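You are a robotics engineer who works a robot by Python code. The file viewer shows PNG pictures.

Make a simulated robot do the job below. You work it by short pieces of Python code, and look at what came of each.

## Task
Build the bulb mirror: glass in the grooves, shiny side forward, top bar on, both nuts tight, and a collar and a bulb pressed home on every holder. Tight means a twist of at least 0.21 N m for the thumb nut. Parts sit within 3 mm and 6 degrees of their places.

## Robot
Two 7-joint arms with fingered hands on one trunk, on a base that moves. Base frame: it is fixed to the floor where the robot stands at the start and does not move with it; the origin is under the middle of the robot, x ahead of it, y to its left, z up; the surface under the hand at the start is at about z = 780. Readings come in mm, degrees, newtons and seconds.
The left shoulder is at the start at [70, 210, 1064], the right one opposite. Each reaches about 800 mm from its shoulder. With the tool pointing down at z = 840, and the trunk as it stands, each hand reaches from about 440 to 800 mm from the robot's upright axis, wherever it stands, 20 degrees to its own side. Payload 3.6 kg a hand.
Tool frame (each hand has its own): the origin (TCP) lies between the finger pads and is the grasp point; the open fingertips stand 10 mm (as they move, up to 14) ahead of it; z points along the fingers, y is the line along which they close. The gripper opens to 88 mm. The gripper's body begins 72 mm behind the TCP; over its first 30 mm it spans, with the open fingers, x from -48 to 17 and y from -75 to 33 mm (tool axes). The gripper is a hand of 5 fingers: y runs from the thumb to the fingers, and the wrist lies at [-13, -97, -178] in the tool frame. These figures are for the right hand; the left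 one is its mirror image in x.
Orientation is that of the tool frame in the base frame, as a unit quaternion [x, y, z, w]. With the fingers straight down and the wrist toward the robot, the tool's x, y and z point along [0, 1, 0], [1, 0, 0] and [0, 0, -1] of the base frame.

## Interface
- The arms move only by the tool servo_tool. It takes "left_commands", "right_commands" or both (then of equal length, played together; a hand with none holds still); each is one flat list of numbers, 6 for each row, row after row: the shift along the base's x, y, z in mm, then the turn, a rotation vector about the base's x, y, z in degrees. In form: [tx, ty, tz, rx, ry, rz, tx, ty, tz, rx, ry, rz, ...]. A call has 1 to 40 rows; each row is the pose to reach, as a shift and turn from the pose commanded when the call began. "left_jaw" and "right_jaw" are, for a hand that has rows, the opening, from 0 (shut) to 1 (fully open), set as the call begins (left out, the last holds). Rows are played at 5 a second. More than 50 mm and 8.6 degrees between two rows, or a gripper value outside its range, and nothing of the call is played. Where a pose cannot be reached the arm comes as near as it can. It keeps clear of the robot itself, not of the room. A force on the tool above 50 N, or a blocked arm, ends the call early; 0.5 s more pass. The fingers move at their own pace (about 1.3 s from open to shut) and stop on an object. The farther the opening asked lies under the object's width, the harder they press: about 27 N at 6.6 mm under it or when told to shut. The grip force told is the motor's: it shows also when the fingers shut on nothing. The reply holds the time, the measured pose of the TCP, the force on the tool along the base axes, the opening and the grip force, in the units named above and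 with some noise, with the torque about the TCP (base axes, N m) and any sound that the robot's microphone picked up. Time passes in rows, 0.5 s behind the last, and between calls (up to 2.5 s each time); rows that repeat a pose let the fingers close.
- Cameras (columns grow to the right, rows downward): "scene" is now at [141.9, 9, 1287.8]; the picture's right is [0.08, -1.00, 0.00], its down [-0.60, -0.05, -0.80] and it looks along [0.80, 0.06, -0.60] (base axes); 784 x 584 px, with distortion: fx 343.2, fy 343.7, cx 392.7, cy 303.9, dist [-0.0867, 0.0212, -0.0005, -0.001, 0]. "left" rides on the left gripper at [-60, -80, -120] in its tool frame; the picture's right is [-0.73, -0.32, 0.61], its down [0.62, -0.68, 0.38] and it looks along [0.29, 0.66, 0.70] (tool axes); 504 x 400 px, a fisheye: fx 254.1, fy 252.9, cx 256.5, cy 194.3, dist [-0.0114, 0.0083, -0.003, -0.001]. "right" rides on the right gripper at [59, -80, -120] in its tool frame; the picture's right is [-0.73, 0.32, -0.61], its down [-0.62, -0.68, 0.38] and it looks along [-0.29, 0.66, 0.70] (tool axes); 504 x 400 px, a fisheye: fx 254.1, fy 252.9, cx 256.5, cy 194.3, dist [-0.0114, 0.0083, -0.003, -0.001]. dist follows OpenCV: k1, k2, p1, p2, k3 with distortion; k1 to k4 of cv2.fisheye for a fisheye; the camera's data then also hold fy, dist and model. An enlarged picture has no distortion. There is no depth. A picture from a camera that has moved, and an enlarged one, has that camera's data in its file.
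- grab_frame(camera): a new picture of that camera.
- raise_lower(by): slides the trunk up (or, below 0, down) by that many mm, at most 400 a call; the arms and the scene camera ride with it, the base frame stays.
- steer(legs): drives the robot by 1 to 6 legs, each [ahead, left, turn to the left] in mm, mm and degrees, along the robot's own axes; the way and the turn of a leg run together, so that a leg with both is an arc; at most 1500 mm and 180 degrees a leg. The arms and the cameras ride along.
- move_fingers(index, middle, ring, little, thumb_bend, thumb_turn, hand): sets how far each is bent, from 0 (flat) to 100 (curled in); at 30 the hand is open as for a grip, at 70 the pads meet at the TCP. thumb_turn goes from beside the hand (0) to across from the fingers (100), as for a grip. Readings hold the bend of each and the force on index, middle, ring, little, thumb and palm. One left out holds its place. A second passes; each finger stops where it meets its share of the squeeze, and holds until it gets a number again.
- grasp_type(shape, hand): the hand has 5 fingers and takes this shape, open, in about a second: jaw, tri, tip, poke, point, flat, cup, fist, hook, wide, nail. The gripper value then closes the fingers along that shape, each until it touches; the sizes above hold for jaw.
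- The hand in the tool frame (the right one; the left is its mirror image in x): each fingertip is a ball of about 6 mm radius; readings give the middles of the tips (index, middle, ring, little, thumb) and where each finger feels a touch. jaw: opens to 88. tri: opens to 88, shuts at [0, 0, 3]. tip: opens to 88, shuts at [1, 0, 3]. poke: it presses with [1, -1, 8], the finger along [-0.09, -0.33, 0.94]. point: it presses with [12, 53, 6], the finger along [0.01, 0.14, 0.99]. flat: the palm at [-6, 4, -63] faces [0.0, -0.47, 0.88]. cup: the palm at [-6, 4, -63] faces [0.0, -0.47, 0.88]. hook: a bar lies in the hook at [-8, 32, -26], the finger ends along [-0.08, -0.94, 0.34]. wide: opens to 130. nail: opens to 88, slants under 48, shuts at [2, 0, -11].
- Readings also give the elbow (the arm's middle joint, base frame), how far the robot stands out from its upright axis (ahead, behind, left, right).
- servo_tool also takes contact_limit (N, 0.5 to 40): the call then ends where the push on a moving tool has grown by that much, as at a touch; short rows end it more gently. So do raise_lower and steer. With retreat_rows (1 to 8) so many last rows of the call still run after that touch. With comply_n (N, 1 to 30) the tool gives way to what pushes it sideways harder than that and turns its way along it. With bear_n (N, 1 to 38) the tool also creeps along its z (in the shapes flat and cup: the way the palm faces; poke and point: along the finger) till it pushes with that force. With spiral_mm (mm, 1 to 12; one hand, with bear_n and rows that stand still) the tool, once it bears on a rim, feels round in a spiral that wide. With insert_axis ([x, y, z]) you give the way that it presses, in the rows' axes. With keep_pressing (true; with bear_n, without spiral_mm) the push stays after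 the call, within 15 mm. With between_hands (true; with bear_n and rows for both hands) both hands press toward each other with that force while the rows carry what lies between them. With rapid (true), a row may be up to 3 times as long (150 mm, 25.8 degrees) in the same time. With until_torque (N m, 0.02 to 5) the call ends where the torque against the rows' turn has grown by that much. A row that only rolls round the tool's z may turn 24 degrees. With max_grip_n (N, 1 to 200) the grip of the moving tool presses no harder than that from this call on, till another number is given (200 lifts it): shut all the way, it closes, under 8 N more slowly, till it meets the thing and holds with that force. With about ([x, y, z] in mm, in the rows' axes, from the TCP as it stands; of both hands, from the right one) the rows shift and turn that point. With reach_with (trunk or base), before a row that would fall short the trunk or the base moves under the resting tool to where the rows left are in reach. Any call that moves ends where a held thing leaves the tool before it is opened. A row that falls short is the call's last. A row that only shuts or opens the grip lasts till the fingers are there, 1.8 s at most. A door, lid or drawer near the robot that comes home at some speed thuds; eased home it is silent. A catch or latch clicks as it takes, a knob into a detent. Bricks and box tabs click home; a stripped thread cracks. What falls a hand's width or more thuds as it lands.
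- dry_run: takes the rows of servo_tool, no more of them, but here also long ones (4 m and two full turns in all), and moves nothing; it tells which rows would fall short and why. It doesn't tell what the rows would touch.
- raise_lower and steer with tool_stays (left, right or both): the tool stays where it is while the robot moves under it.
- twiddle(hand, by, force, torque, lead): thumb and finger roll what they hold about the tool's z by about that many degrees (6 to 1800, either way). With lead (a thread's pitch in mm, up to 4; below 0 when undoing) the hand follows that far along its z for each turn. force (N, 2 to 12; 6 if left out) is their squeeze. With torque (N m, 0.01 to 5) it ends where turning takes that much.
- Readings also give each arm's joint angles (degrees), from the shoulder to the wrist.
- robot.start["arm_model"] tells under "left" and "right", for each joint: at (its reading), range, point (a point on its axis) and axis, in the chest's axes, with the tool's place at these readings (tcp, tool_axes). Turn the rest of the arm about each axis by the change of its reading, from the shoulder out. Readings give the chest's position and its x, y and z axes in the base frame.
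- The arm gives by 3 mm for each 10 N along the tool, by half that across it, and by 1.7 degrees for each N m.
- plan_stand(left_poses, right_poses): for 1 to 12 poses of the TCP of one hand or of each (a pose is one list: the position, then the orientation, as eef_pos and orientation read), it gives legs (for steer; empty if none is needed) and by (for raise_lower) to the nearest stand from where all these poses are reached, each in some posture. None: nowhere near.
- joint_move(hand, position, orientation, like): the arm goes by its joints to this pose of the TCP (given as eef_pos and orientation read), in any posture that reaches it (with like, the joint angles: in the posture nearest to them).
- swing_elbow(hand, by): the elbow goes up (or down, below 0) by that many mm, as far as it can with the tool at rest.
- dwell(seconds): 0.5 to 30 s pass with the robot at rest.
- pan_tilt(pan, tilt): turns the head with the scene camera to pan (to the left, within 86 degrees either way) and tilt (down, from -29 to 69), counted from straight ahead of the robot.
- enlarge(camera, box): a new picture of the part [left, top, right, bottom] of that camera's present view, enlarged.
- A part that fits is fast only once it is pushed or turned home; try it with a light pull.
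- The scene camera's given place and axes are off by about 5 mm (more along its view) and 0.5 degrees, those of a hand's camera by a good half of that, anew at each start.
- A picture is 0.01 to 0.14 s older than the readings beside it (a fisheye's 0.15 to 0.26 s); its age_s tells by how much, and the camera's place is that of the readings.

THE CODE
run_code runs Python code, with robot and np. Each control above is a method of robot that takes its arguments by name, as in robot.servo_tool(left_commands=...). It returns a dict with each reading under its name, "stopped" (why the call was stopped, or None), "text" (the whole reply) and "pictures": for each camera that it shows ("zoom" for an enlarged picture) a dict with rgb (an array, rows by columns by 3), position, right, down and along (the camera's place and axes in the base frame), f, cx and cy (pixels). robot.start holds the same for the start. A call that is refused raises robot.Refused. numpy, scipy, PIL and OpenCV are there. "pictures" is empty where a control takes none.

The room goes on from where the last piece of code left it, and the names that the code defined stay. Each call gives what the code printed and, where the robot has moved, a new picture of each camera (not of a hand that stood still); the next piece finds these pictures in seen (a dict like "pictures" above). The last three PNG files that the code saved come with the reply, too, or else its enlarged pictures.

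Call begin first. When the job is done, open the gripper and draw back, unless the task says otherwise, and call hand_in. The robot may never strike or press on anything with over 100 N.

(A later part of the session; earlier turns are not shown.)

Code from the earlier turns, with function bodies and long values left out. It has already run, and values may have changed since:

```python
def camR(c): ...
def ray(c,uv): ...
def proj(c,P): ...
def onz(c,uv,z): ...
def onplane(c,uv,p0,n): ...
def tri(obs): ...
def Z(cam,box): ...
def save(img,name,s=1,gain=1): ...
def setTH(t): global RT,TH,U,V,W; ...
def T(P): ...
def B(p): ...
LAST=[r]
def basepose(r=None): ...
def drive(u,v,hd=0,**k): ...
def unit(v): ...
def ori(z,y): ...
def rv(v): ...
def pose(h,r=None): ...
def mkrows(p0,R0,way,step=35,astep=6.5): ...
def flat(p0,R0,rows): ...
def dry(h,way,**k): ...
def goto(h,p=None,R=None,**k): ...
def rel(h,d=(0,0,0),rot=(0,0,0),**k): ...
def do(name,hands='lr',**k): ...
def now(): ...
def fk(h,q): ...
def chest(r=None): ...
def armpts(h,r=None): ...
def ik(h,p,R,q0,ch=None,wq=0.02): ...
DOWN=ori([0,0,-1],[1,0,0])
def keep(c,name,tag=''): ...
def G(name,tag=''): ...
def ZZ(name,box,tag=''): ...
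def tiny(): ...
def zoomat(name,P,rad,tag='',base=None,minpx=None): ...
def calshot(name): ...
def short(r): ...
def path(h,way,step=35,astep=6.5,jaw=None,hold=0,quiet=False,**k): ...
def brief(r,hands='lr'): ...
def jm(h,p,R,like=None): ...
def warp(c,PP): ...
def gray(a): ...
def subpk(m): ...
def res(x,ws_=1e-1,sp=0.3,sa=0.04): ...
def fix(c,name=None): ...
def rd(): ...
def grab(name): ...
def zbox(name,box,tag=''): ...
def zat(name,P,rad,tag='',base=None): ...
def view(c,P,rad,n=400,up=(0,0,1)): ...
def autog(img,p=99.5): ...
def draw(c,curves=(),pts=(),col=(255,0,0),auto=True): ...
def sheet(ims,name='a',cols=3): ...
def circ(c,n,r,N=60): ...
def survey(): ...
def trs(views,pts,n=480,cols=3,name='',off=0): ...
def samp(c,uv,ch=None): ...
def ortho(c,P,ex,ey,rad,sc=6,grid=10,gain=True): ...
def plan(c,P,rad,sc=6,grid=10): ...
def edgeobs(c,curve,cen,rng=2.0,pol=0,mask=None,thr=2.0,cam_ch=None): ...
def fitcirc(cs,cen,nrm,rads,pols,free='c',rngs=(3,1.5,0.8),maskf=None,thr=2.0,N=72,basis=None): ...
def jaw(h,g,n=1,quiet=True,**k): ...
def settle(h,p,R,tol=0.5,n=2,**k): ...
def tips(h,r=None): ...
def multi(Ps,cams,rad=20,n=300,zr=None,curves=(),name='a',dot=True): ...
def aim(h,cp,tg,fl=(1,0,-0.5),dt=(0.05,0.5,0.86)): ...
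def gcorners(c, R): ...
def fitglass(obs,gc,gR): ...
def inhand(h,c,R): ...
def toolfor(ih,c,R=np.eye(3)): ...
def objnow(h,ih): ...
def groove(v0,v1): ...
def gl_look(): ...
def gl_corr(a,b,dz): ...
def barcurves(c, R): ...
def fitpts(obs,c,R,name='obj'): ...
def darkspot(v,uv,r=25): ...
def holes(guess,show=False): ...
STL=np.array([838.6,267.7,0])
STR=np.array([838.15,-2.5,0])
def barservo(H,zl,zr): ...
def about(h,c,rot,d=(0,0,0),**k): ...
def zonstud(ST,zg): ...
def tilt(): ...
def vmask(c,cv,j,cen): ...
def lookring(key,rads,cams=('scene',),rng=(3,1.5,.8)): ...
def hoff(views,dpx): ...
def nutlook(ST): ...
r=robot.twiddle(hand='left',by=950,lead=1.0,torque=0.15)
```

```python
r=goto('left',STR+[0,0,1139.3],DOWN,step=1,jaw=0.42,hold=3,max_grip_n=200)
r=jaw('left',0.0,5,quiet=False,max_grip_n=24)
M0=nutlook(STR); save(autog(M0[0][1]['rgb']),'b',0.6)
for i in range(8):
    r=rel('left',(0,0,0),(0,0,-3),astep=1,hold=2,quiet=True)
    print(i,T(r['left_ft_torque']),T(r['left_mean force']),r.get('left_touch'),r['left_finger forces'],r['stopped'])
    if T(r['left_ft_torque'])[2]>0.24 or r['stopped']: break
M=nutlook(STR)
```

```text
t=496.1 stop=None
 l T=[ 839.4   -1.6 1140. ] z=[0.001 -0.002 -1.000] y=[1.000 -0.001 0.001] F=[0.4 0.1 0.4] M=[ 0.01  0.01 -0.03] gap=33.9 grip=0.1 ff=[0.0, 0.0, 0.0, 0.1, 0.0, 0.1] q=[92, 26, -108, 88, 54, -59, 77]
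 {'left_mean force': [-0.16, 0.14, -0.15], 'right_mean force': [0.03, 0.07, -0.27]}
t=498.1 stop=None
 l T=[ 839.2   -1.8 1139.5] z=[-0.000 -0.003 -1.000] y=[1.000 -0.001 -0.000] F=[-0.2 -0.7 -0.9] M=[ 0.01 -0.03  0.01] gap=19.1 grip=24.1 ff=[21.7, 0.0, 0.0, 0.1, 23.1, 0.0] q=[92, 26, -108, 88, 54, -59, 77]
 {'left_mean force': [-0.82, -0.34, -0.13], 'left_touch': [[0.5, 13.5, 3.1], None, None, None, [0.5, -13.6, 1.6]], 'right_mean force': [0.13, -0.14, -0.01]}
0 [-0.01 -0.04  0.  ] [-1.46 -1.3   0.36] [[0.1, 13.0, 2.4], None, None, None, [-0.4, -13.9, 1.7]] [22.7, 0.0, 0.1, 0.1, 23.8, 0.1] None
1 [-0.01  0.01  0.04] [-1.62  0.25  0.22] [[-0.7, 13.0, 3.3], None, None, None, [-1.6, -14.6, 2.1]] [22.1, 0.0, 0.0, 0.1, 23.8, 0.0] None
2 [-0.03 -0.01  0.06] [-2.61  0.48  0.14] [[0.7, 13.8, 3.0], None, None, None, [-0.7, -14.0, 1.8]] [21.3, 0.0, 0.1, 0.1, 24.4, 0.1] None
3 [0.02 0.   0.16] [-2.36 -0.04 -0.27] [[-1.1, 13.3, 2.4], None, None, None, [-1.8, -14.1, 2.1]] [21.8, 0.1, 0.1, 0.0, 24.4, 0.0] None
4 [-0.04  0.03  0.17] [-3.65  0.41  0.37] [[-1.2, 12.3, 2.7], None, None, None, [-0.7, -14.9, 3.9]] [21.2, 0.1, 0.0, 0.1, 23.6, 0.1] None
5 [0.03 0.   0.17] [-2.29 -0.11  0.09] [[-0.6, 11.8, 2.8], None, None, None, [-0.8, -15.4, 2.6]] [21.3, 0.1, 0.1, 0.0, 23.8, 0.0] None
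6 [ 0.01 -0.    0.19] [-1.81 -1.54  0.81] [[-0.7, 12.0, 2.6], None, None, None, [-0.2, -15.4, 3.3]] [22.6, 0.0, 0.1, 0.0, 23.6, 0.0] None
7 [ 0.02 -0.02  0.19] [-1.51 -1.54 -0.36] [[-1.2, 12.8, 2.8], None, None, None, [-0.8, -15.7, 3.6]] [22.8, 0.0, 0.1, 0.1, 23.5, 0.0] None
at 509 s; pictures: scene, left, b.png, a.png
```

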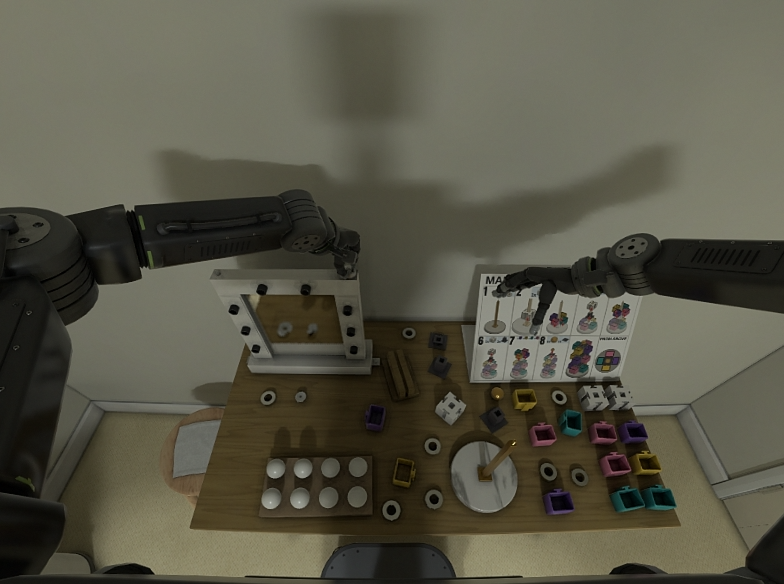

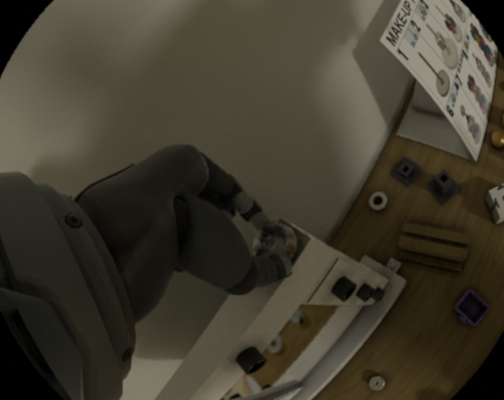

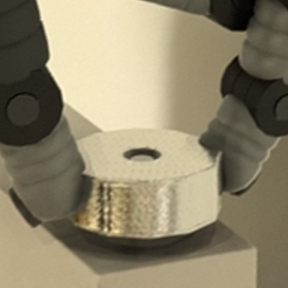

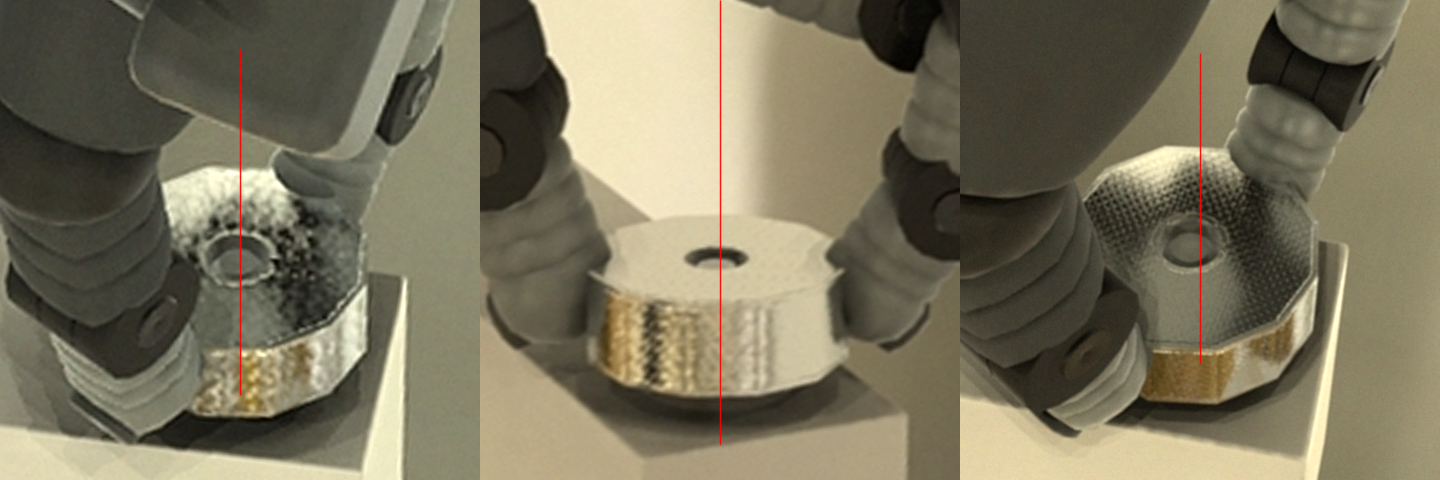

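```python
trs(M[0],[(240,257),(716,258),(1191,243)],480,name='nut top'); trs(M[0],[(362,470),(645,458),None],480,name='bar corner'); trs(M[0],[(407,277),(905,413),(1348,246)],480,name='bar corner')
def tq(h,n=6):
    a=[T(now()[h+'_ft_torque']) for i in range(n)]; return np.mean(a,0)
print('torque now',tq('left'))
r=jaw('left',0.0,3,max_grip_n=200)
ims=[]
for i in range(8):
    r=rel('left',(0,0,0),(0,0,-3),astep=1,hold=2,quiet=True)
    t_=tq('left',3); print(i,t_,T(LAST[0]['left_mean force']),LAST[0]['left_finger forces'],r['stopped'])
    ims.append(plan(zat('right',STR+[0,0,1141],30),STR+[0,0,1141],18,6,0))
    if t_[2]>0.27 or r['stopped']: break
sheet(ims,'a',4); brief(LAST[0],'l');
```

```text
nut top [ 838.26   -1.93 1140.97] [0.72 0.32 0.87]
bar corner [ 822.75  -18.08 1127.04] [0. 0.]
bar corner [ 852.68  -17.55 1126.78] [0.74 0.29 0.84]
torque now [-0.   -0.    0.19]
0 [-0.01 -0.02  0.16] [-1.45 -0.67  0.37] [25.5, 0.0, 0.1, 0.1, 27.0, 0.0] None
1 [ 0.   -0.01  0.18] [-2.5  -0.95  1.8 ] [26.0, 0.0, 0.0, 0.0, 27.9, 0.0] None
2 [ 0.01 -0.03  0.2 ] [-2.15 -1.2  -0.11] [26.2, 0.0, 0.1, 0.0, 27.7, 0.1] None
3 [-0.02 -0.    0.22] [-2.77 -0.68 -0.03] [25.9, 0.0, 0.1, 0.0, 28.1, 0.0] None
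4 [-0.02 -0.    0.23] [-3.16 -0.71  0.07] [26.2, 0.0, 0.0, 0.1, 28.1, 0.0] None
5 [ 0.01 -0.01  0.23] [-2.39 -0.94 -0.11] [26.1, 0.0, 0.0, 0.0, 27.7, 0.1] None
6 [-0.03 -0.02  0.24] [-2.37 -2.95  0.08] [26.3, 0.0, 0.0, 0.1, 27.0, 0.1] None
7 [-0.01 -0.02  0.25] [-2.08 -1.    0.66] [26.1, 0.0, 0.0, 0.1, 27.4, 0.0] None
t=535.3 stop=None
 l T=[ 839.4   -1.3 1139.9] z=[0.001 0.004 -1.000] y=[0.674 -0.739 -0.002] F=[-2.8 -0.9  0.8] M=[-0.03 -0.01  0.23] gap=19.0 grip=27.0 ff=[26.1, 0.0, 0.0, 0.1, 27.4, 0.0] q=[88, 32, -102, 78, 91, -40, -1]
 {'left_mean force': [-1.67, -1.59, 0.66], 'left_touch': [[-1.3, 13.1, 2.7], None, None, None, [-1.7, -13.6, 2.5]], 'right_mean force': [0.02, -0.11, -0.05]}
at 535 s; pictures: scene, left, a.png
```

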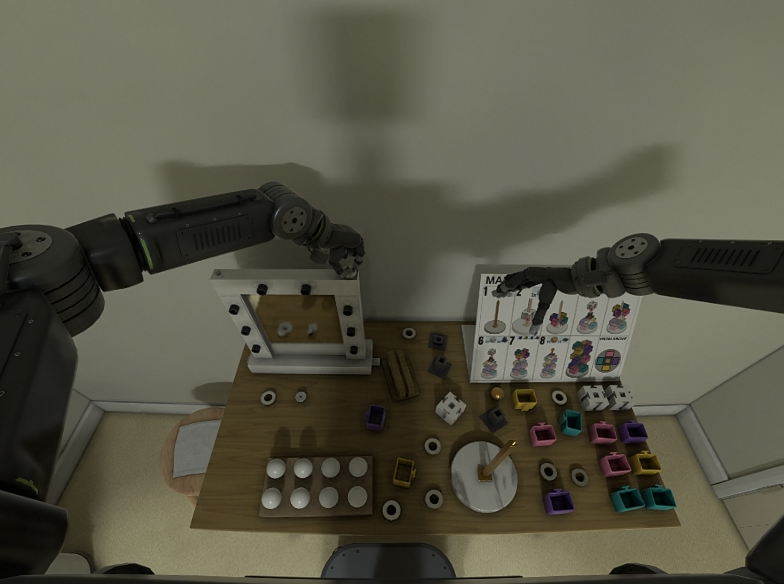

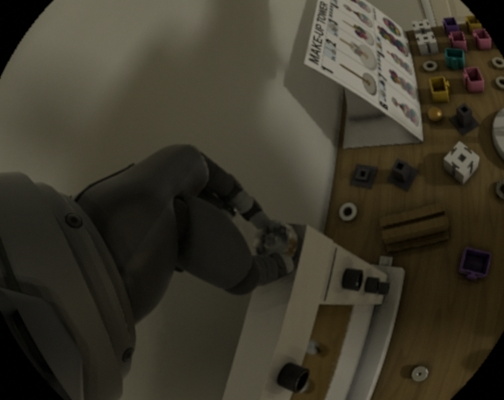

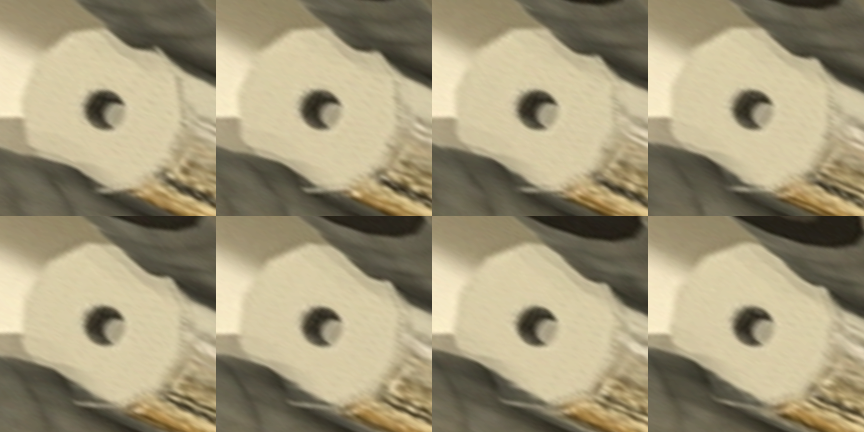

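```python
for i in range(9):
    r=rel('left',(0,0,0),(0,0,-3),astep=1,hold=2,quiet=True)
    t_=tq('left',4); print(i,t_,T(LAST[0]['left_mean force']),LAST[0]['left_finger forces'],r['stopped'])
    if t_[2]>0.295 or r['stopped']: break
brief(LAST[0],'l')
r=jaw('left',0.45,3); print('after release',tq('left',4))
```

```text
0 [-0.01 -0.02  0.27] [-0.51 -0.56  1.2 ] [27.2, 0.0, 0.0, 0.0, 26.9, 0.0] None
1 [-0.04 -0.01  0.29] [-2.44 -0.53  0.22] [26.2, 0.0, 0.1, 0.1, 27.1, 0.1] None
2 [-0.01 -0.03  0.3 ] [-2.22 -1.08  0.9 ] [26.3, 0.0, 0.0, 0.1, 27.0, 0.0] None
t=545.4 stop=None
 l T=[ 839.2   -1.4 1139.7] z=[0.001 0.008 -1.000] y=[0.553 -0.833 -0.006] F=[-2.5 -1.6  0.8] M=[-0.01 -0.03  0.29] gap=18.6 grip=27.1 ff=[26.3, 0.0, 0.0, 0.1, 27.0, 0.0] q=[85, 31, -97, 74, 99, -43, -19]
 {'left_mean force': [-1.78, -1.71, 0.9], 'left_touch': [[-0.9, 13.6, 3.0], None, None, None, [-0.5, -14.4, 1.8]], 'right_mean force': [-0.08, -0.27, 0.25]}
after release [ 0.01 -0.01 -0.  ]
at 549 s; pictures: scene, left
```

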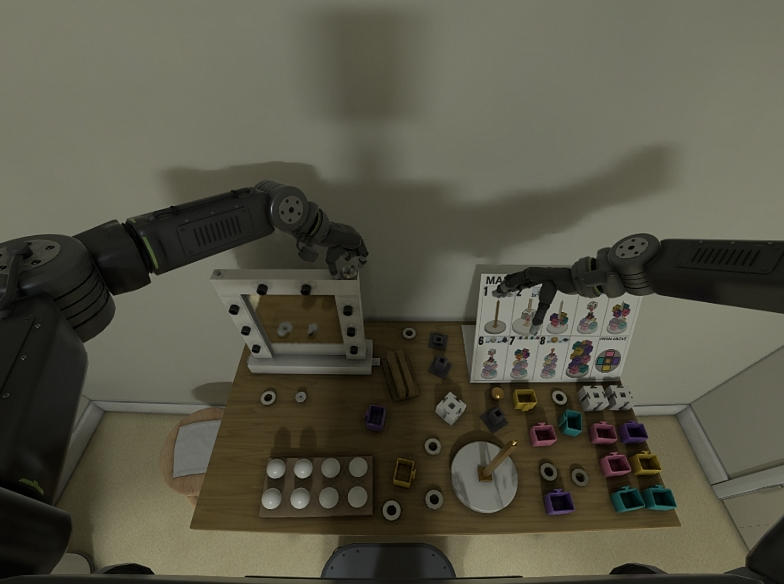

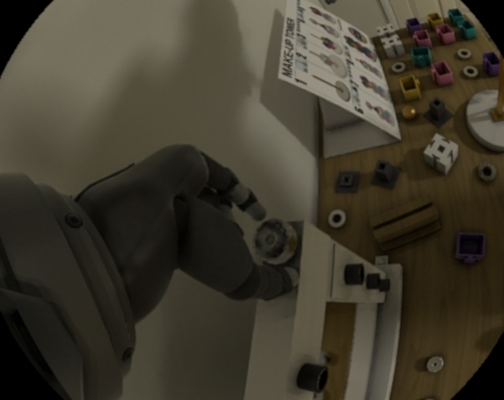

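```python
p0,R0=pose('left')
tg=np.array([726.2,145.5,792.3])
r=path('left',[(p0+[0,0,45],R0),((720,80,1170),DOWN),((710,145,950),DOWN),(tg+[0,0,22],DOWN)],jaw=0.5,step=22,hold=2)
r=goto('left',tg+[0,0,5],DOWN,step=4,hold=2,contact_limit=4,quiet=True)
r=goto('left',tg,DOWN,step=1,hold=2,contact_limit=3)
r=jaw('left',0.0,5,quiet=False,max_grip_n=9)
r=rel('left',(0,0,30),step=4,hold=2,quiet=True)
tg=STL+[0.5,0,1157]
r=path('left',[((720,160,1000),DOWN),((740,267,1190),DOWN),(tg+[0,0,20],DOWN)],step=20,quiet=True)
r=goto('left',tg,DOWN,step=3,hold=3)
M=nutlook(STL)
```

```text
t=556.6 stop=None
 l T=[727.  145.  815.4] z=[-0.000 -0.003 -1.000] y=[1.000 -0.007 -0.000] F=[-0.5  0.5  0.8] M=[-0.01 -0.01 -0.01] gap=42.9 grip=0.0 ff=[0.0, 0.0, 0.0, 0.0, 0.1, 0.0] q=[52, 34, -113, 67, 2, -30, 107]
 {'left_mean force': [0.14, -0.12, -0.34], 'right_mean force': [-0.13, -0.12, 0.07]}
t=559.5 stop=None
 l T=[727.8 144.9 792.7] z=[0.006 0.005 -1.000] y=[1.000 0.001 0.006] F=[-0.5 -0.4  0.6] M=[ 0.01  0.01 -0.01] gap=42.9 grip=0.0 ff=[0.0, 0.0, 0.1, 0.1, 0.1, 0.0] q=[48, 30, -111, 59, -1, -28, 108]
 {'left_mean force': [0.48, 0.13, -0.32], 'right_mean force': [0.26, -0.02, 0.36]}
t=561.4 stop=None
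 l T=[727.7 145.2 792.6] z=[0.006 0.005 -1.000] y=[1.000 0.001 0.006] F=[ 0.1 -0.1 -0.1] M=[ 0.   -0.02  0.02] gap=20.6 grip=8.9 ff=[8.9, 0.0, 0.1, 0.0, 9.0, 0.0] q=[48, 30, -111, 59, -1, -28, 108]
 {'left_mean force': [0.07, -0.11, 0.17], 'left_touch': [[-0.1, 13.1, 3.1], None, None, None, [1.2, -14.0, 2.9]], 'right_mean force': [-0.09, 0.08, -0.01]}
t=572.1 stop=None
 l T=[ 839.2  269.7 1157.1] z=[-0.002 -0.001 -1.000] y=[1.000 0.004 -0.002] F=[-0.   0.5 -0.1] M=[0.03 0.03 0.  ] gap=20.7 grip=9.2 ff=[8.7, 0.0, 0.0, 0.0, 8.7, 0.1] q=[99, 58, -115, 85, 73, -41, 39]
 {'left_mean force': [0.14, -0.17, -0.54], 'left_touch': [[0.9, 13.1, 2.5], None, None, None, [0.2, -14.2, 3.5]], 'right_mean force': [-0.1, -0.36, -0.29]}
at 573 s; pictures: scene, left, a.png
```

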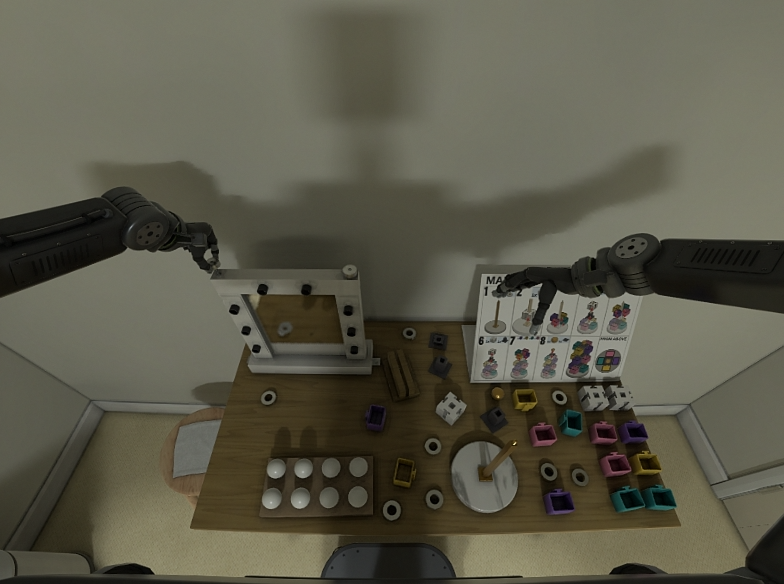

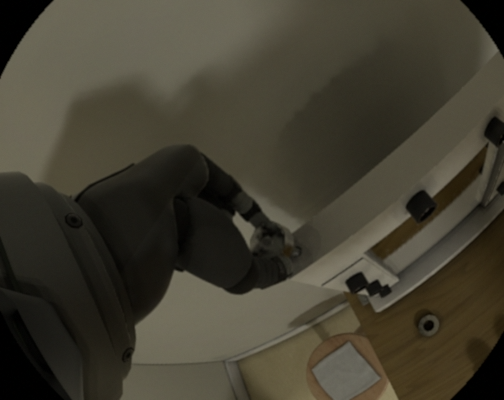

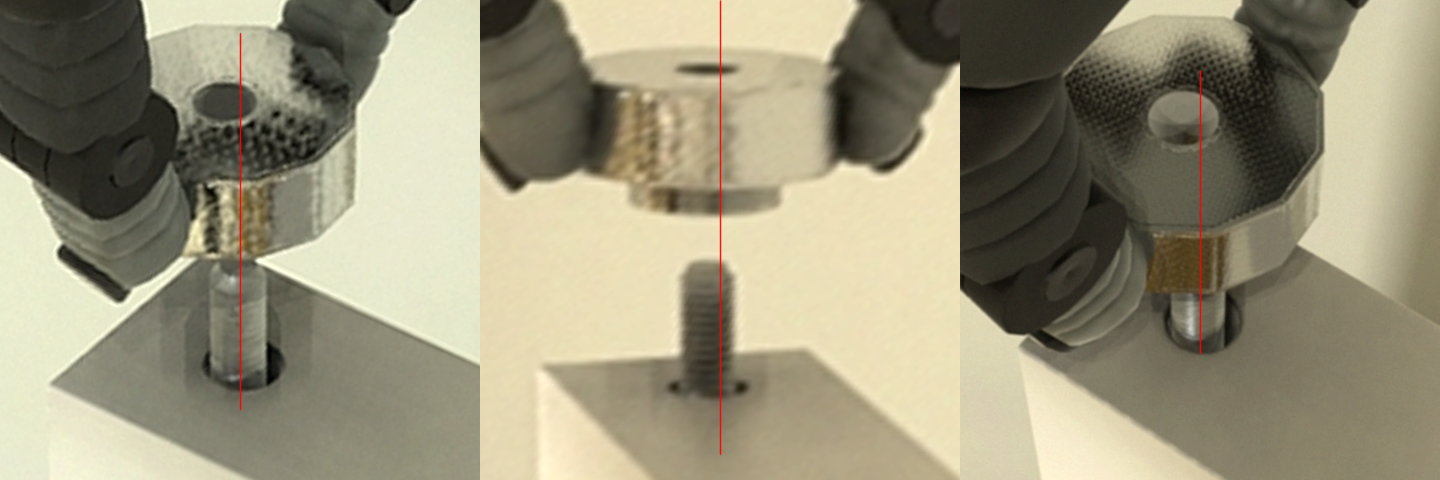

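```python
d=hoff(M[0],[238-224,708-706,1198-1184])
r=rel('left',d+[0,0,-3.5],step=0.6,hold=3)
M=nutlook(STL)
```

```text
offset [-0.31 -2.03] res [-0.01  0.    0.01]
t=574.6 stop=None
 l T=[ 838.5  265.2 1155.5] z=[-0.002 -0.001 -1.000] y=[1.000 0.004 -0.002] F=[-0.1 -0.1 -1.3] M=[0.01 0.01 0.01] gap=20.7 grip=9.2 ff=[8.7, 0.0, 0.0, 0.1, 8.6, 0.0] q=[100, 57, -117, 85, 73, -40, 40]
 {'left_mean force': [-0.41, 0.21, -0.48], 'left_touch': [[-0.1, 12.1, 3.1], None, None, None, [-0.3, -14.3, 3.2]], 'right_mean force': [0.27, 0.01, -0.04]}
at 575 s; pictures: scene, a.png
```

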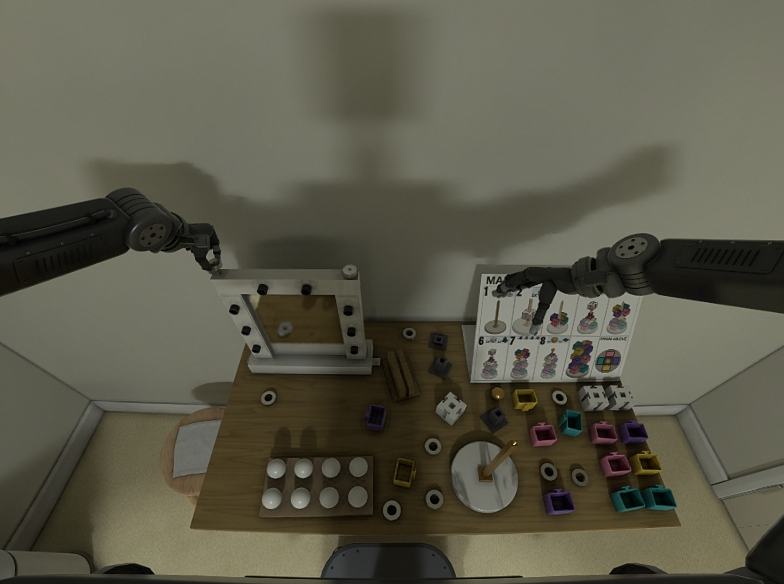

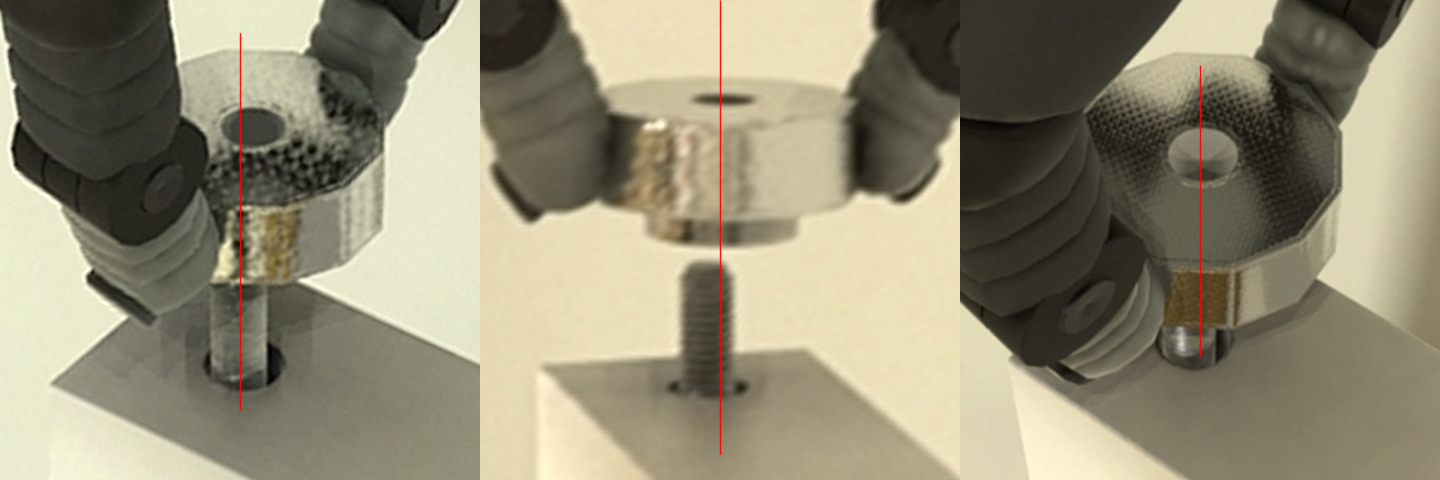

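```python
d=hoff(M[0],[238-253,708-723,1190-1203])
r=rel('left',d*0.7+[0,0,-1],step=0.4,hold=3)
M=nutlook(STL)
```

```text
offset [-1.41  0.77] res [ 0.11  0.   -0.11]
t=576.6 stop=None
 l T=[ 841.2  266.4 1153.4] z=[-0.002 -0.001 -1.000] y=[1.000 0.004 -0.002] F=[-0.6 -0.2 -0.5] M=[ 0.03  0.   -0.02] gap=20.7 grip=8.9 ff=[8.8, 0.0, 0.0, 0.0, 8.7, 0.0] q=[100, 57, -117, 85, 73, -40, 40]
 {'left_mean force': [-0.02, -0.17, -0.09], 'left_touch': [[-0.7, 13.7, 2.7], None, None, None, [-0.3, -13.9, 2.7]], 'right_mean force': [-0.68, -0.01, 0.25]}
at 577 s; pictures: scene, a.png
```

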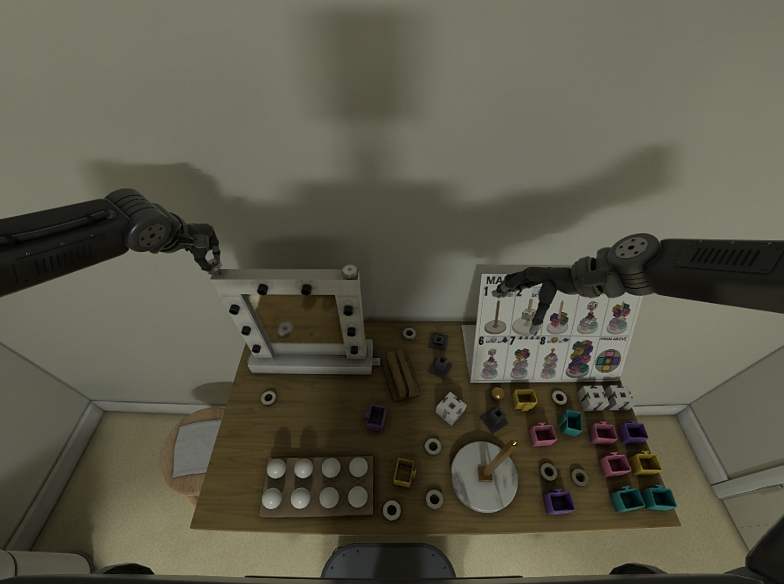

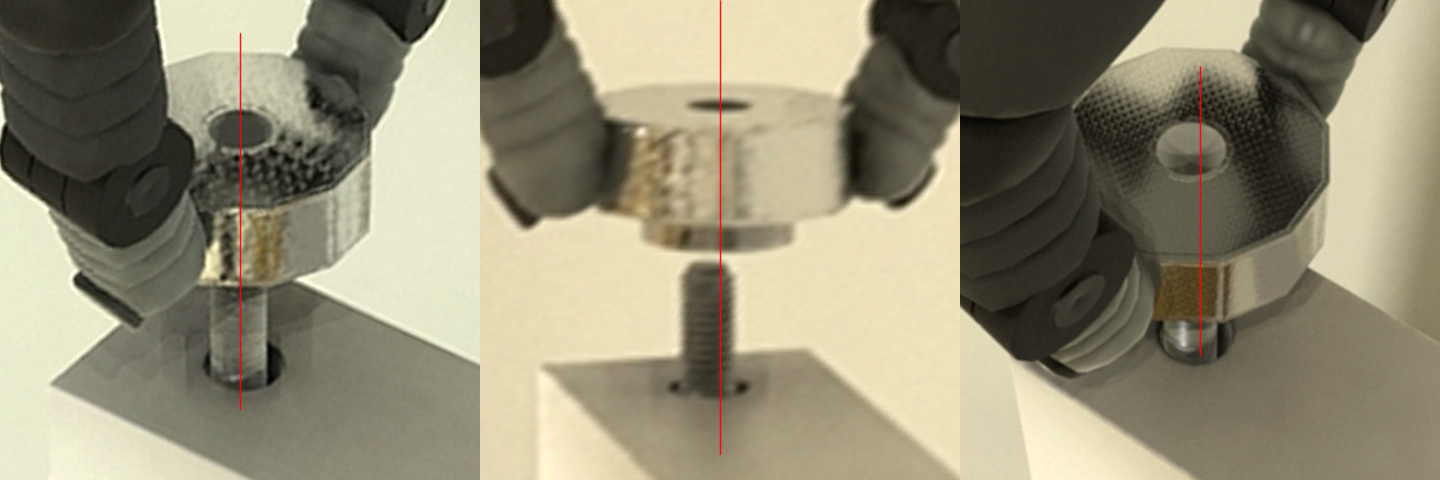

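```python
p0,R0=pose('left')
r=path('left',[(p0+[-0.9,-0.2,0],R0),(p0+[-0.9,-0.2,0],R0),(p0+[-0.9,-0.2,-14],R0)],step=0.45,hold=2,contact_limit=2.5)
M=nutlook(STL); brief(LAST[0],'l');
```

```text
t=584.1 stop=stopped in row 33 (left hand): the force on the tool changed by as much as was asked; the commanded pose now lies on the row's line, as far along as the tool got
 l T=[ 837.4  268.  1142.8] z=[-0.002 -0.001 -1.000] y=[1.000 0.004 -0.002] F=[ 0.9 -0.5 -2.4] M=[ 0.03  0.01 -0.03] gap=21.5 grip=8.8 ff=[9.8, 0.1, 0.1, 0.0, 8.1, 0.0] q=[98, 57, -117, 85, 71, -38, 41]
 {'left_touch': [[-0.7, 14.8, 3.2], None, None, None, [1.4, -12.8, 2.7]], 'stopped in row 33 (left hand)': "the force on the tool changed by as much as was asked; the commanded pose now lies on the row's line, as far along as the tool got"}
t=584.7 stop=None
 l T=[ 837.4  268.  1142.8] z=[-0.002 -0.001 -1.000] y=[1.000 0.004 -0.002] F=[ 1.4 -2.  -2.6] M=[ 0.05 -0.01  0.05] gap=21.5 grip=9.4 ff=[9.7, 0.1, 0.1, 0.0, 8.3, 0.1] q=[98, 57, -117, 85, 71, -38, 41]
 {'left_mean force': [1.7, -0.96, -2.44], 'left_touch': [[0.3, 13.5, 3.4], None, None, None, [1.2, -13.5, 2.5]], 'right_mean force': [-0.07, 0.08, -0.02]}
at 585 s; pictures: scene, left, a.png
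```

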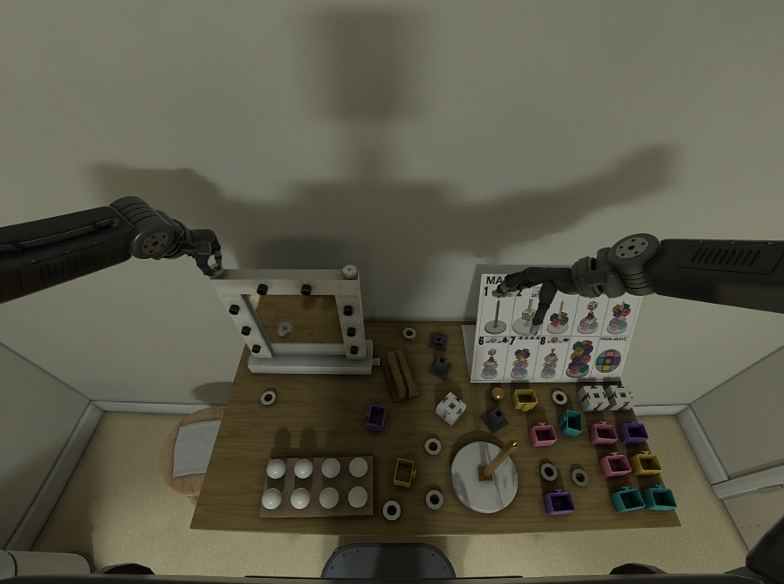

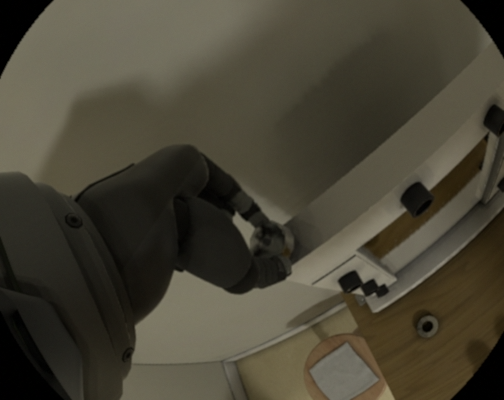

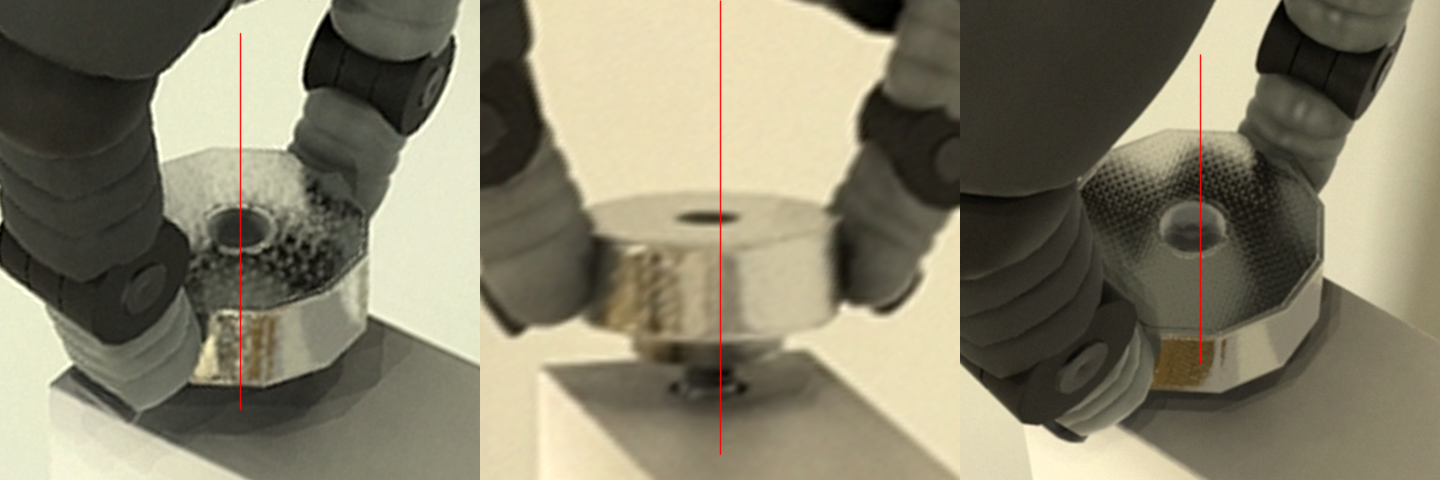

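```python
r=robot.twiddle(hand='left',by=720,lead=1.0,torque=0.12); brief(r,'l')
M=nutlook(STL); a=M[0][1]
if not r['stopped']:
    r=robot.twiddle(hand='left',by=640,lead=1.0,torque=0.12); brief(r,'l')
M=nutlook(STL); sheet([a,M[0][1],M[0][0]],'a',3)
```

```text
t=626.5 stop=None
 l T=[ 836.6  268.  1142.1] z=[-0.000 -0.003 -1.000] y=[1.000 -0.004 -0.000] F=[0.3 0.5 0.2] M=[-0.03  0.02  0.04] gap=31.6 grip=0.0 ff=[0.1, 0.0, 0.1, 0.0, 0.0, 0.0] q=[98, 57, -117, 85, 72, -38, 40]
 {'fingers rolled': 720.0, 'strokes': 21}
t=672.4 stop=the twist at the wrist rose to the torque asked for
 l T=[ 838.4  268.7 1142.2] z=[-0.003 -0.003 -1.000] y=[0.905 -0.424 -0.001] F=[-0.4 -0.3  0.2] M=[0.01 0.03 0.02] gap=33.6 grip=0.1 ff=[0.0, 0.1, 0.0, 0.1, 0.0, 0.0] q=[87, 58, -101, 75, 100, -40, -13]
 {'left_mean force': [0.06, -0.04, -0.26], 'right_mean force': [-0.02, 0.15, -0.16], 'fingers rolled': 505.0, 'strokes': 14}
at 673 s; pictures: scene, left, a.png
```

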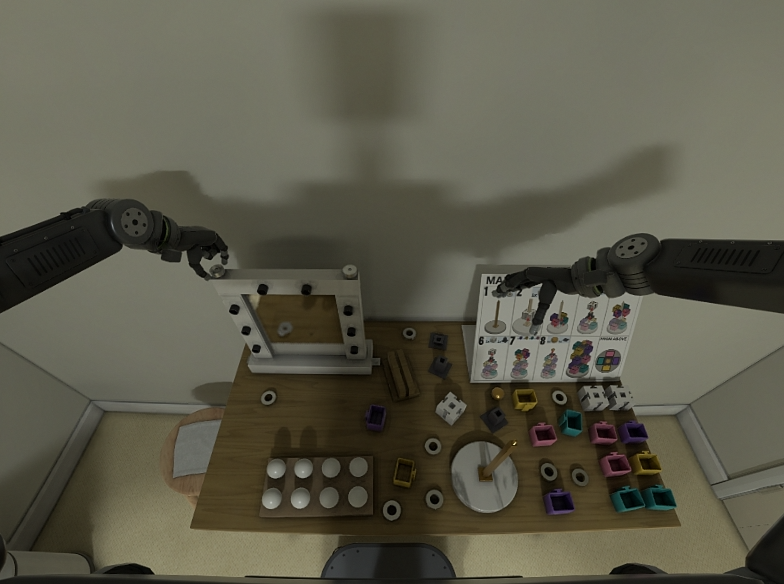

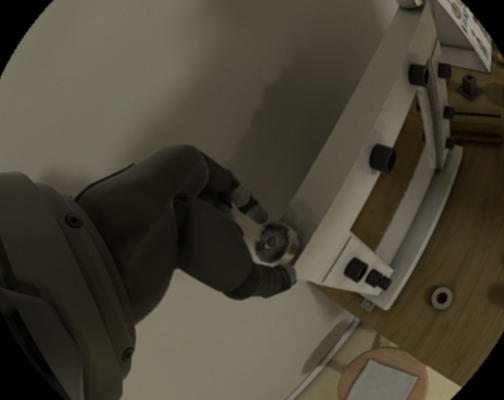

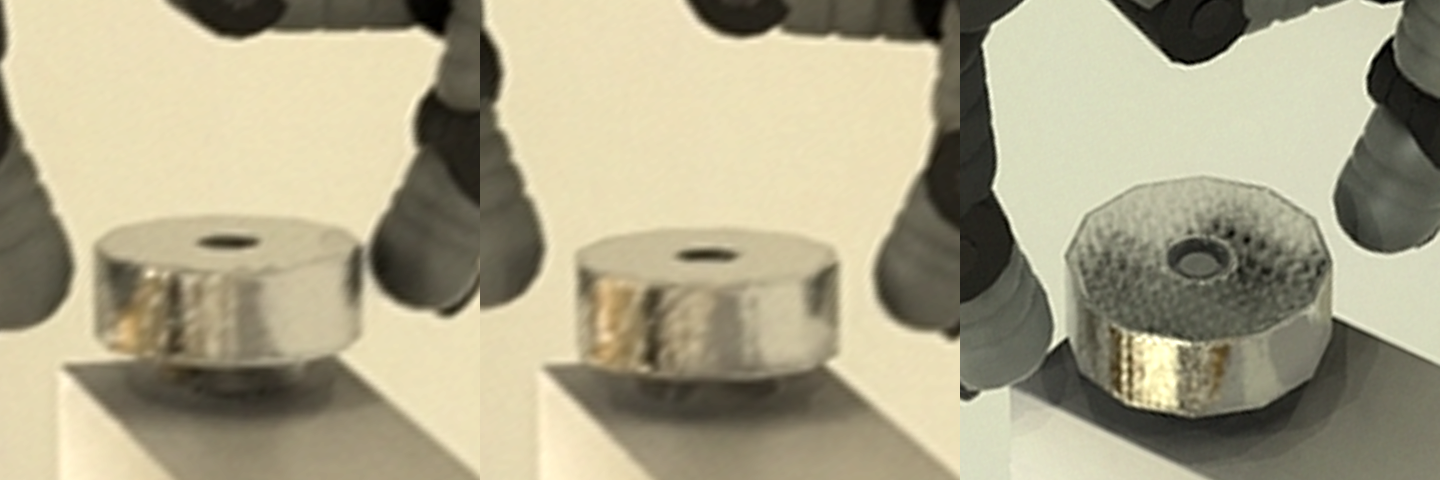

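```python
r=goto('left',STL+[0,0,1139.8],rv([0,0,15])@DOWN,step=1,astep=4,jaw=0.45,hold=3,max_grip_n=200)
r=jaw('left',0.0,5,quiet=False)
for i in range(26):
    r=rel('left',(0,0,0),(0,0,-3),astep=1,hold=2,quiet=True)
    t_=tq('left',3); print(i,t_,T(LAST[0]['left_mean force']),LAST[0]['left_finger forces'],r['stopped'])
    if t_[2]>0.295 or r['stopped']: break
print(tq('left',6)); brief(LAST[0],'l')
M=nutlook(STL)
```

```text
t=676.2 stop=None
 l T=[ 840.   265.8 1140.5] z=[0.003 0.003 -1.000] y=[0.965 0.261 0.004] F=[ 0.8 -0.8 -0.4] M=[-0.01 -0.02 -0.03] gap=37.7 grip=0.1 ff=[0.0, 0.1, 0.0, 0.1, 0.1, 0.0] q=[92, 56, -108, 87, 58, -51, 62]
 {'left_mean force': [-0.11, 0.09, 0.23], 'right_mean force': [-0.06, 0.08, 0.34]}
t=678.3 stop=None
 l T=[ 839.3  263.8 1140.4] z=[0.001 0.001 -1.000] y=[0.966 0.258 0.002] F=[ 1.3 -3.1  0.5] M=[-0.01 -0.03 -0.05] gap=18.2 grip=27.4 ff=[24.9, 0.1, 0.1, 0.1, 24.9, 0.0] q=[91, 56, -108, 87, 58, -50, 62]
 {'left_mean force': [0.76, -1.17, 0.31], 'left_touch': [[-0.1, 13.3, 2.5], None, None, None, [1.0, -14.5, 2.2]], 'right_mean force': [0.02, -0.04, -0.01]}
0 [-0.01 -0.01 -0.05] [ 1.5  -1.78 -0.12] [25.1, 0.0, 0.0, 0.0, 24.1, 0.1] None
1 [ 0.01 -0.02 -0.03] [ 1.33 -2.73 -0.18] [24.7, 0.1, 0.0, 0.1, 24.3, 0.0] None
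2 [-0.02 -0.02  0.04] [ 1.62 -3.82 -0.08] [24.6, 0.1, 0.0, 0.0, 25.3, 0.1] None
3 [-0.   -0.07  0.1 ] [-1.43 -5.83  0.2 ] [22.8, 0.1, 0.0, 0.1, 26.3, 0.0] None
4 [-0.03 -0.02  0.16] [-1.23 -6.48 -0.23] [22.8, 0.0, 0.1, 0.0, 26.8, 0.0] None
5 [-0.02 -0.02  0.19] [-2.29 -6.57  0.21] [21.8, 0.0, 0.0, 0.1, 26.6, 0.0] None
6 [-0.02  0.01  0.21] [-4.46 -8.46  0.09] [22.2, 0.0, 0.1, 0.0, 28.3, 0.0] None
7 [-0.04 -0.01  0.22] [-2.32 -7.79 -0.07] [23.2, 0.1, 0.0, 0.0, 27.3, 0.0] None
8 [-0.01 -0.02  0.22] [-2.31 -8.11  0.08] [23.2, 0.0, 0.0, 0.1, 27.0, 0.0] None
9 [-0.04 -0.02  0.23] [-2.7  -5.35  0.18] [23.2, 0.1, 0.0, 0.1, 27.2, 0.0] None
10 [-0.02 -0.05  0.22] [-5.41 -7.35  0.35] [22.6, 0.0, 0.1, 0.0, 29.7, 0.0] None
11 [-0.01 -0.03  0.28] [-5.01 -7.66 -0.27] [23.7, 0.0, 0.0, 0.1, 29.9, 0.1] None
12 [-0.06 -0.01  0.1 ] [ -8.35 -12.74   0.26] [23.1, 0.0, 0.0, 0.0, 23.9, 0.1] None
13 [-0.05 -0.03  0.01] [ -8.36 -11.6    0.29] [23.4, 0.0, 0.0, 0.0, 23.3, 0.0] None
14 [-0.03 -0.04  0.01] [ -7.29 -11.57  -0.08] [24.0, 0.1, 0.0, 0.1, 23.2, 0.0] None
15 [-0.05 -0.04  0.05] [ -7.63 -11.33  -0.14] [23.9, 0.0, 0.1, 0.0, 24.6, 0.1] None
16 [-0.03 -0.03  0.1 ] [-10.72 -12.05  -0.14] [22.8, 0.1, 0.0, 0.0, 27.7, 0.0] None
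t=726.6 stop=stopped in row 5 (left hand): the held thing left the tool; the commanded pose is now the measured one
 l T=[ 843.2  256.2 1142. ] z=[0.007 -0.004 -1.000] y=[0.776 -0.631 0.008] F=[  5.4 -11.4  -0.5] M=[-0.01 -0.01 -0.01] gap=5.0 grip=27.6 ff=[23.9, 0.0, 0.0, 0.0, 0.1, 0.0] q=[84, 56, -96, 68, 113, -46, -38]
 {'left_mean force': [7.44, -13.53, -0.17], 'left_touch': [[-3.0, 3.8, 0.4], None, None, None, None], 'right_mean force': [-0.35, 0.0, -0.19], 'stopped in row 5 (left hand)': 'the held thing left the tool; the commanded pose is now the measured one'}
17 [-0.01  0.01 -0.  ] [ 6.19 -9.73 -1.13] [23.2, 0.1, 0.1, 0.0, 0.0, 0.0] stopped in row 5 (left hand): the held thing left the tool; the commanded pose is now the measured one
[-0.02 -0.01 -0.01]
t=731.2 stop=None
 l T=[ 843.8  255.4 1141.9] z=[0.007 -0.004 -1.000] y=[0.776 -0.631 0.008] F=[  6.2 -10.4  -0.3] M=[-0.03 -0.04 -0.02] gap=3.9 grip=27.4 ff=[23.1, 0.0, 0.0, 0.0, 0.0, 0.1] q=[84, 56, -96, 69, 113, -45, -37]
 {'left_mean force': [8.55, -7.65, -0.77], 'left_touch': [[-3.2, 4.4, -0.6], None, None, None, None], 'right_mean force': [-0.1, -0.14, -0.13]}
at 732 s; pictures: scene, left, a.png
```

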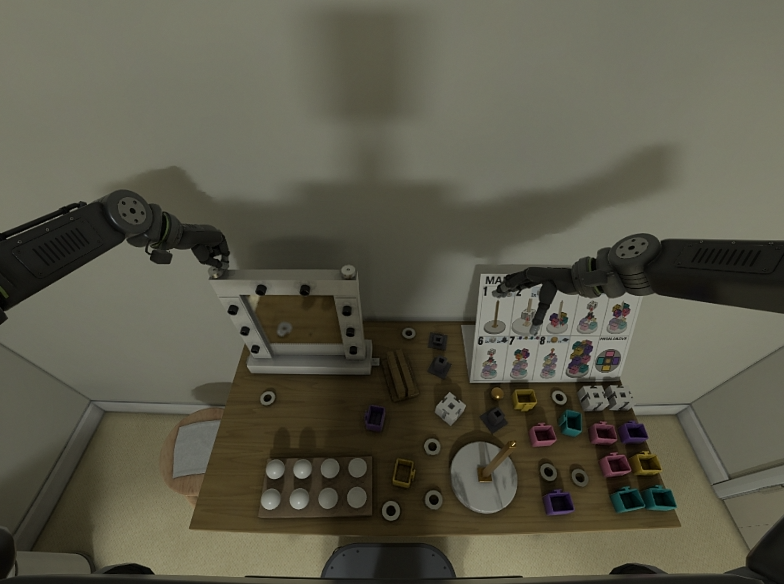

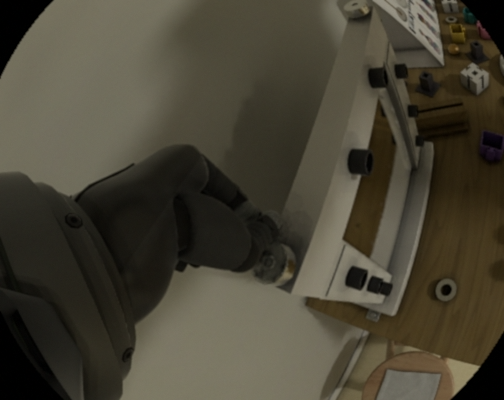

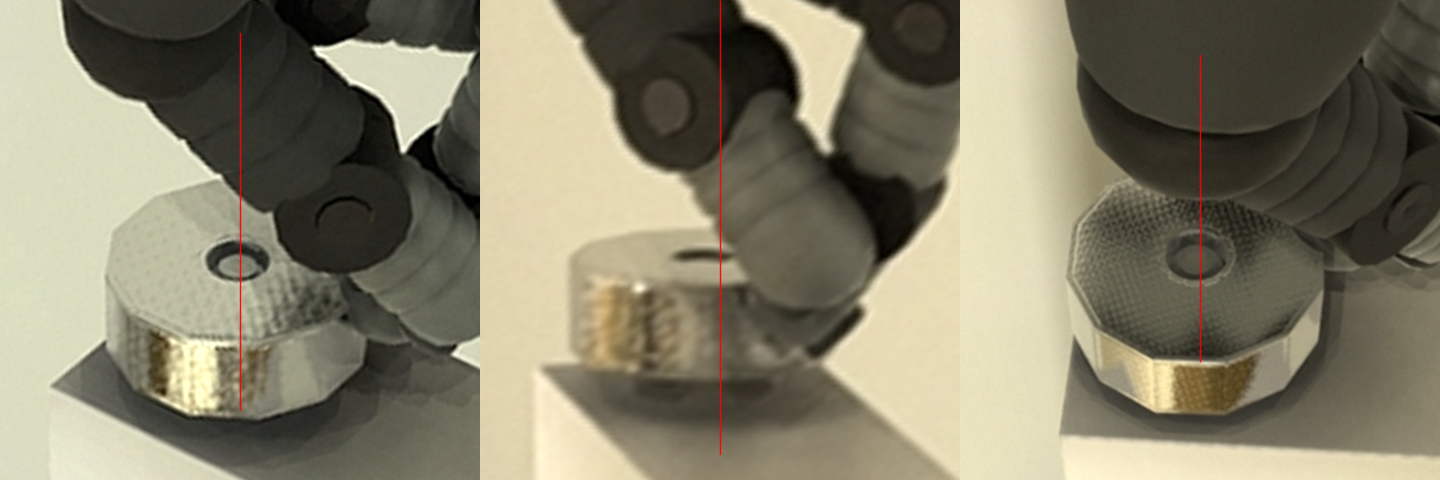

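```python
r=jaw('left',0.55,3,quiet=False)
r=rel('left',(0,0,22),step=4,hold=1,quiet=True)
Ry=rv([0,0,10])@DOWN
r=goto('left',STL+[0,0,1160],Ry,step=4,astep=4,hold=3,quiet=True)
r=goto('left',STL+[0,0,1139.5],Ry,step=2,hold=3,contact_limit=4,jaw=0.45)
M=nutlook(STL); print(tips('left')[[0,4]])
```

```text
t=735.0 stop=None
 l T=[ 842.   257.4 1143.5] z=[0.008 -0.006 -1.000] y=[0.777 -0.629 0.010] F=[ 0.4 -0.7 -0.5] M=[ 0.02 -0.01  0.05] gap=49.8 grip=0.2 ff=[0.0, 0.0, 0.1, 0.0, 0.0, 0.0] q=[84, 56, -96, 69, 113, -46, -37]
 {'left_mean force': [2.54, -2.34, 1.2], 'right_mean force': [0.07, -0.08, -0.01]}
t=743.5 stop=None
 l T=[ 837.4  268.1 1139. ] z=[0.001 -0.002 -1.000] y=[0.985 0.171 0.001] F=[0.3 0.1 0.7] M=[-0.02  0.01 -0.01] gap=38.0 grip=0.0 ff=[0.0, 0.1, 0.0, 0.0, 0.0, 0.0] q=[94, 57, -111, 87, 62, -46, 56]
 {'left_mean force': [0.21, -0.43, -0.09], 'right_mean force': [0.27, -0.03, -0.12]}
[[ 862.09  272.25 1135.93]
 [ 811.63  263.   1136.67]]
at 744 s; pictures: scene, left, a.png
```

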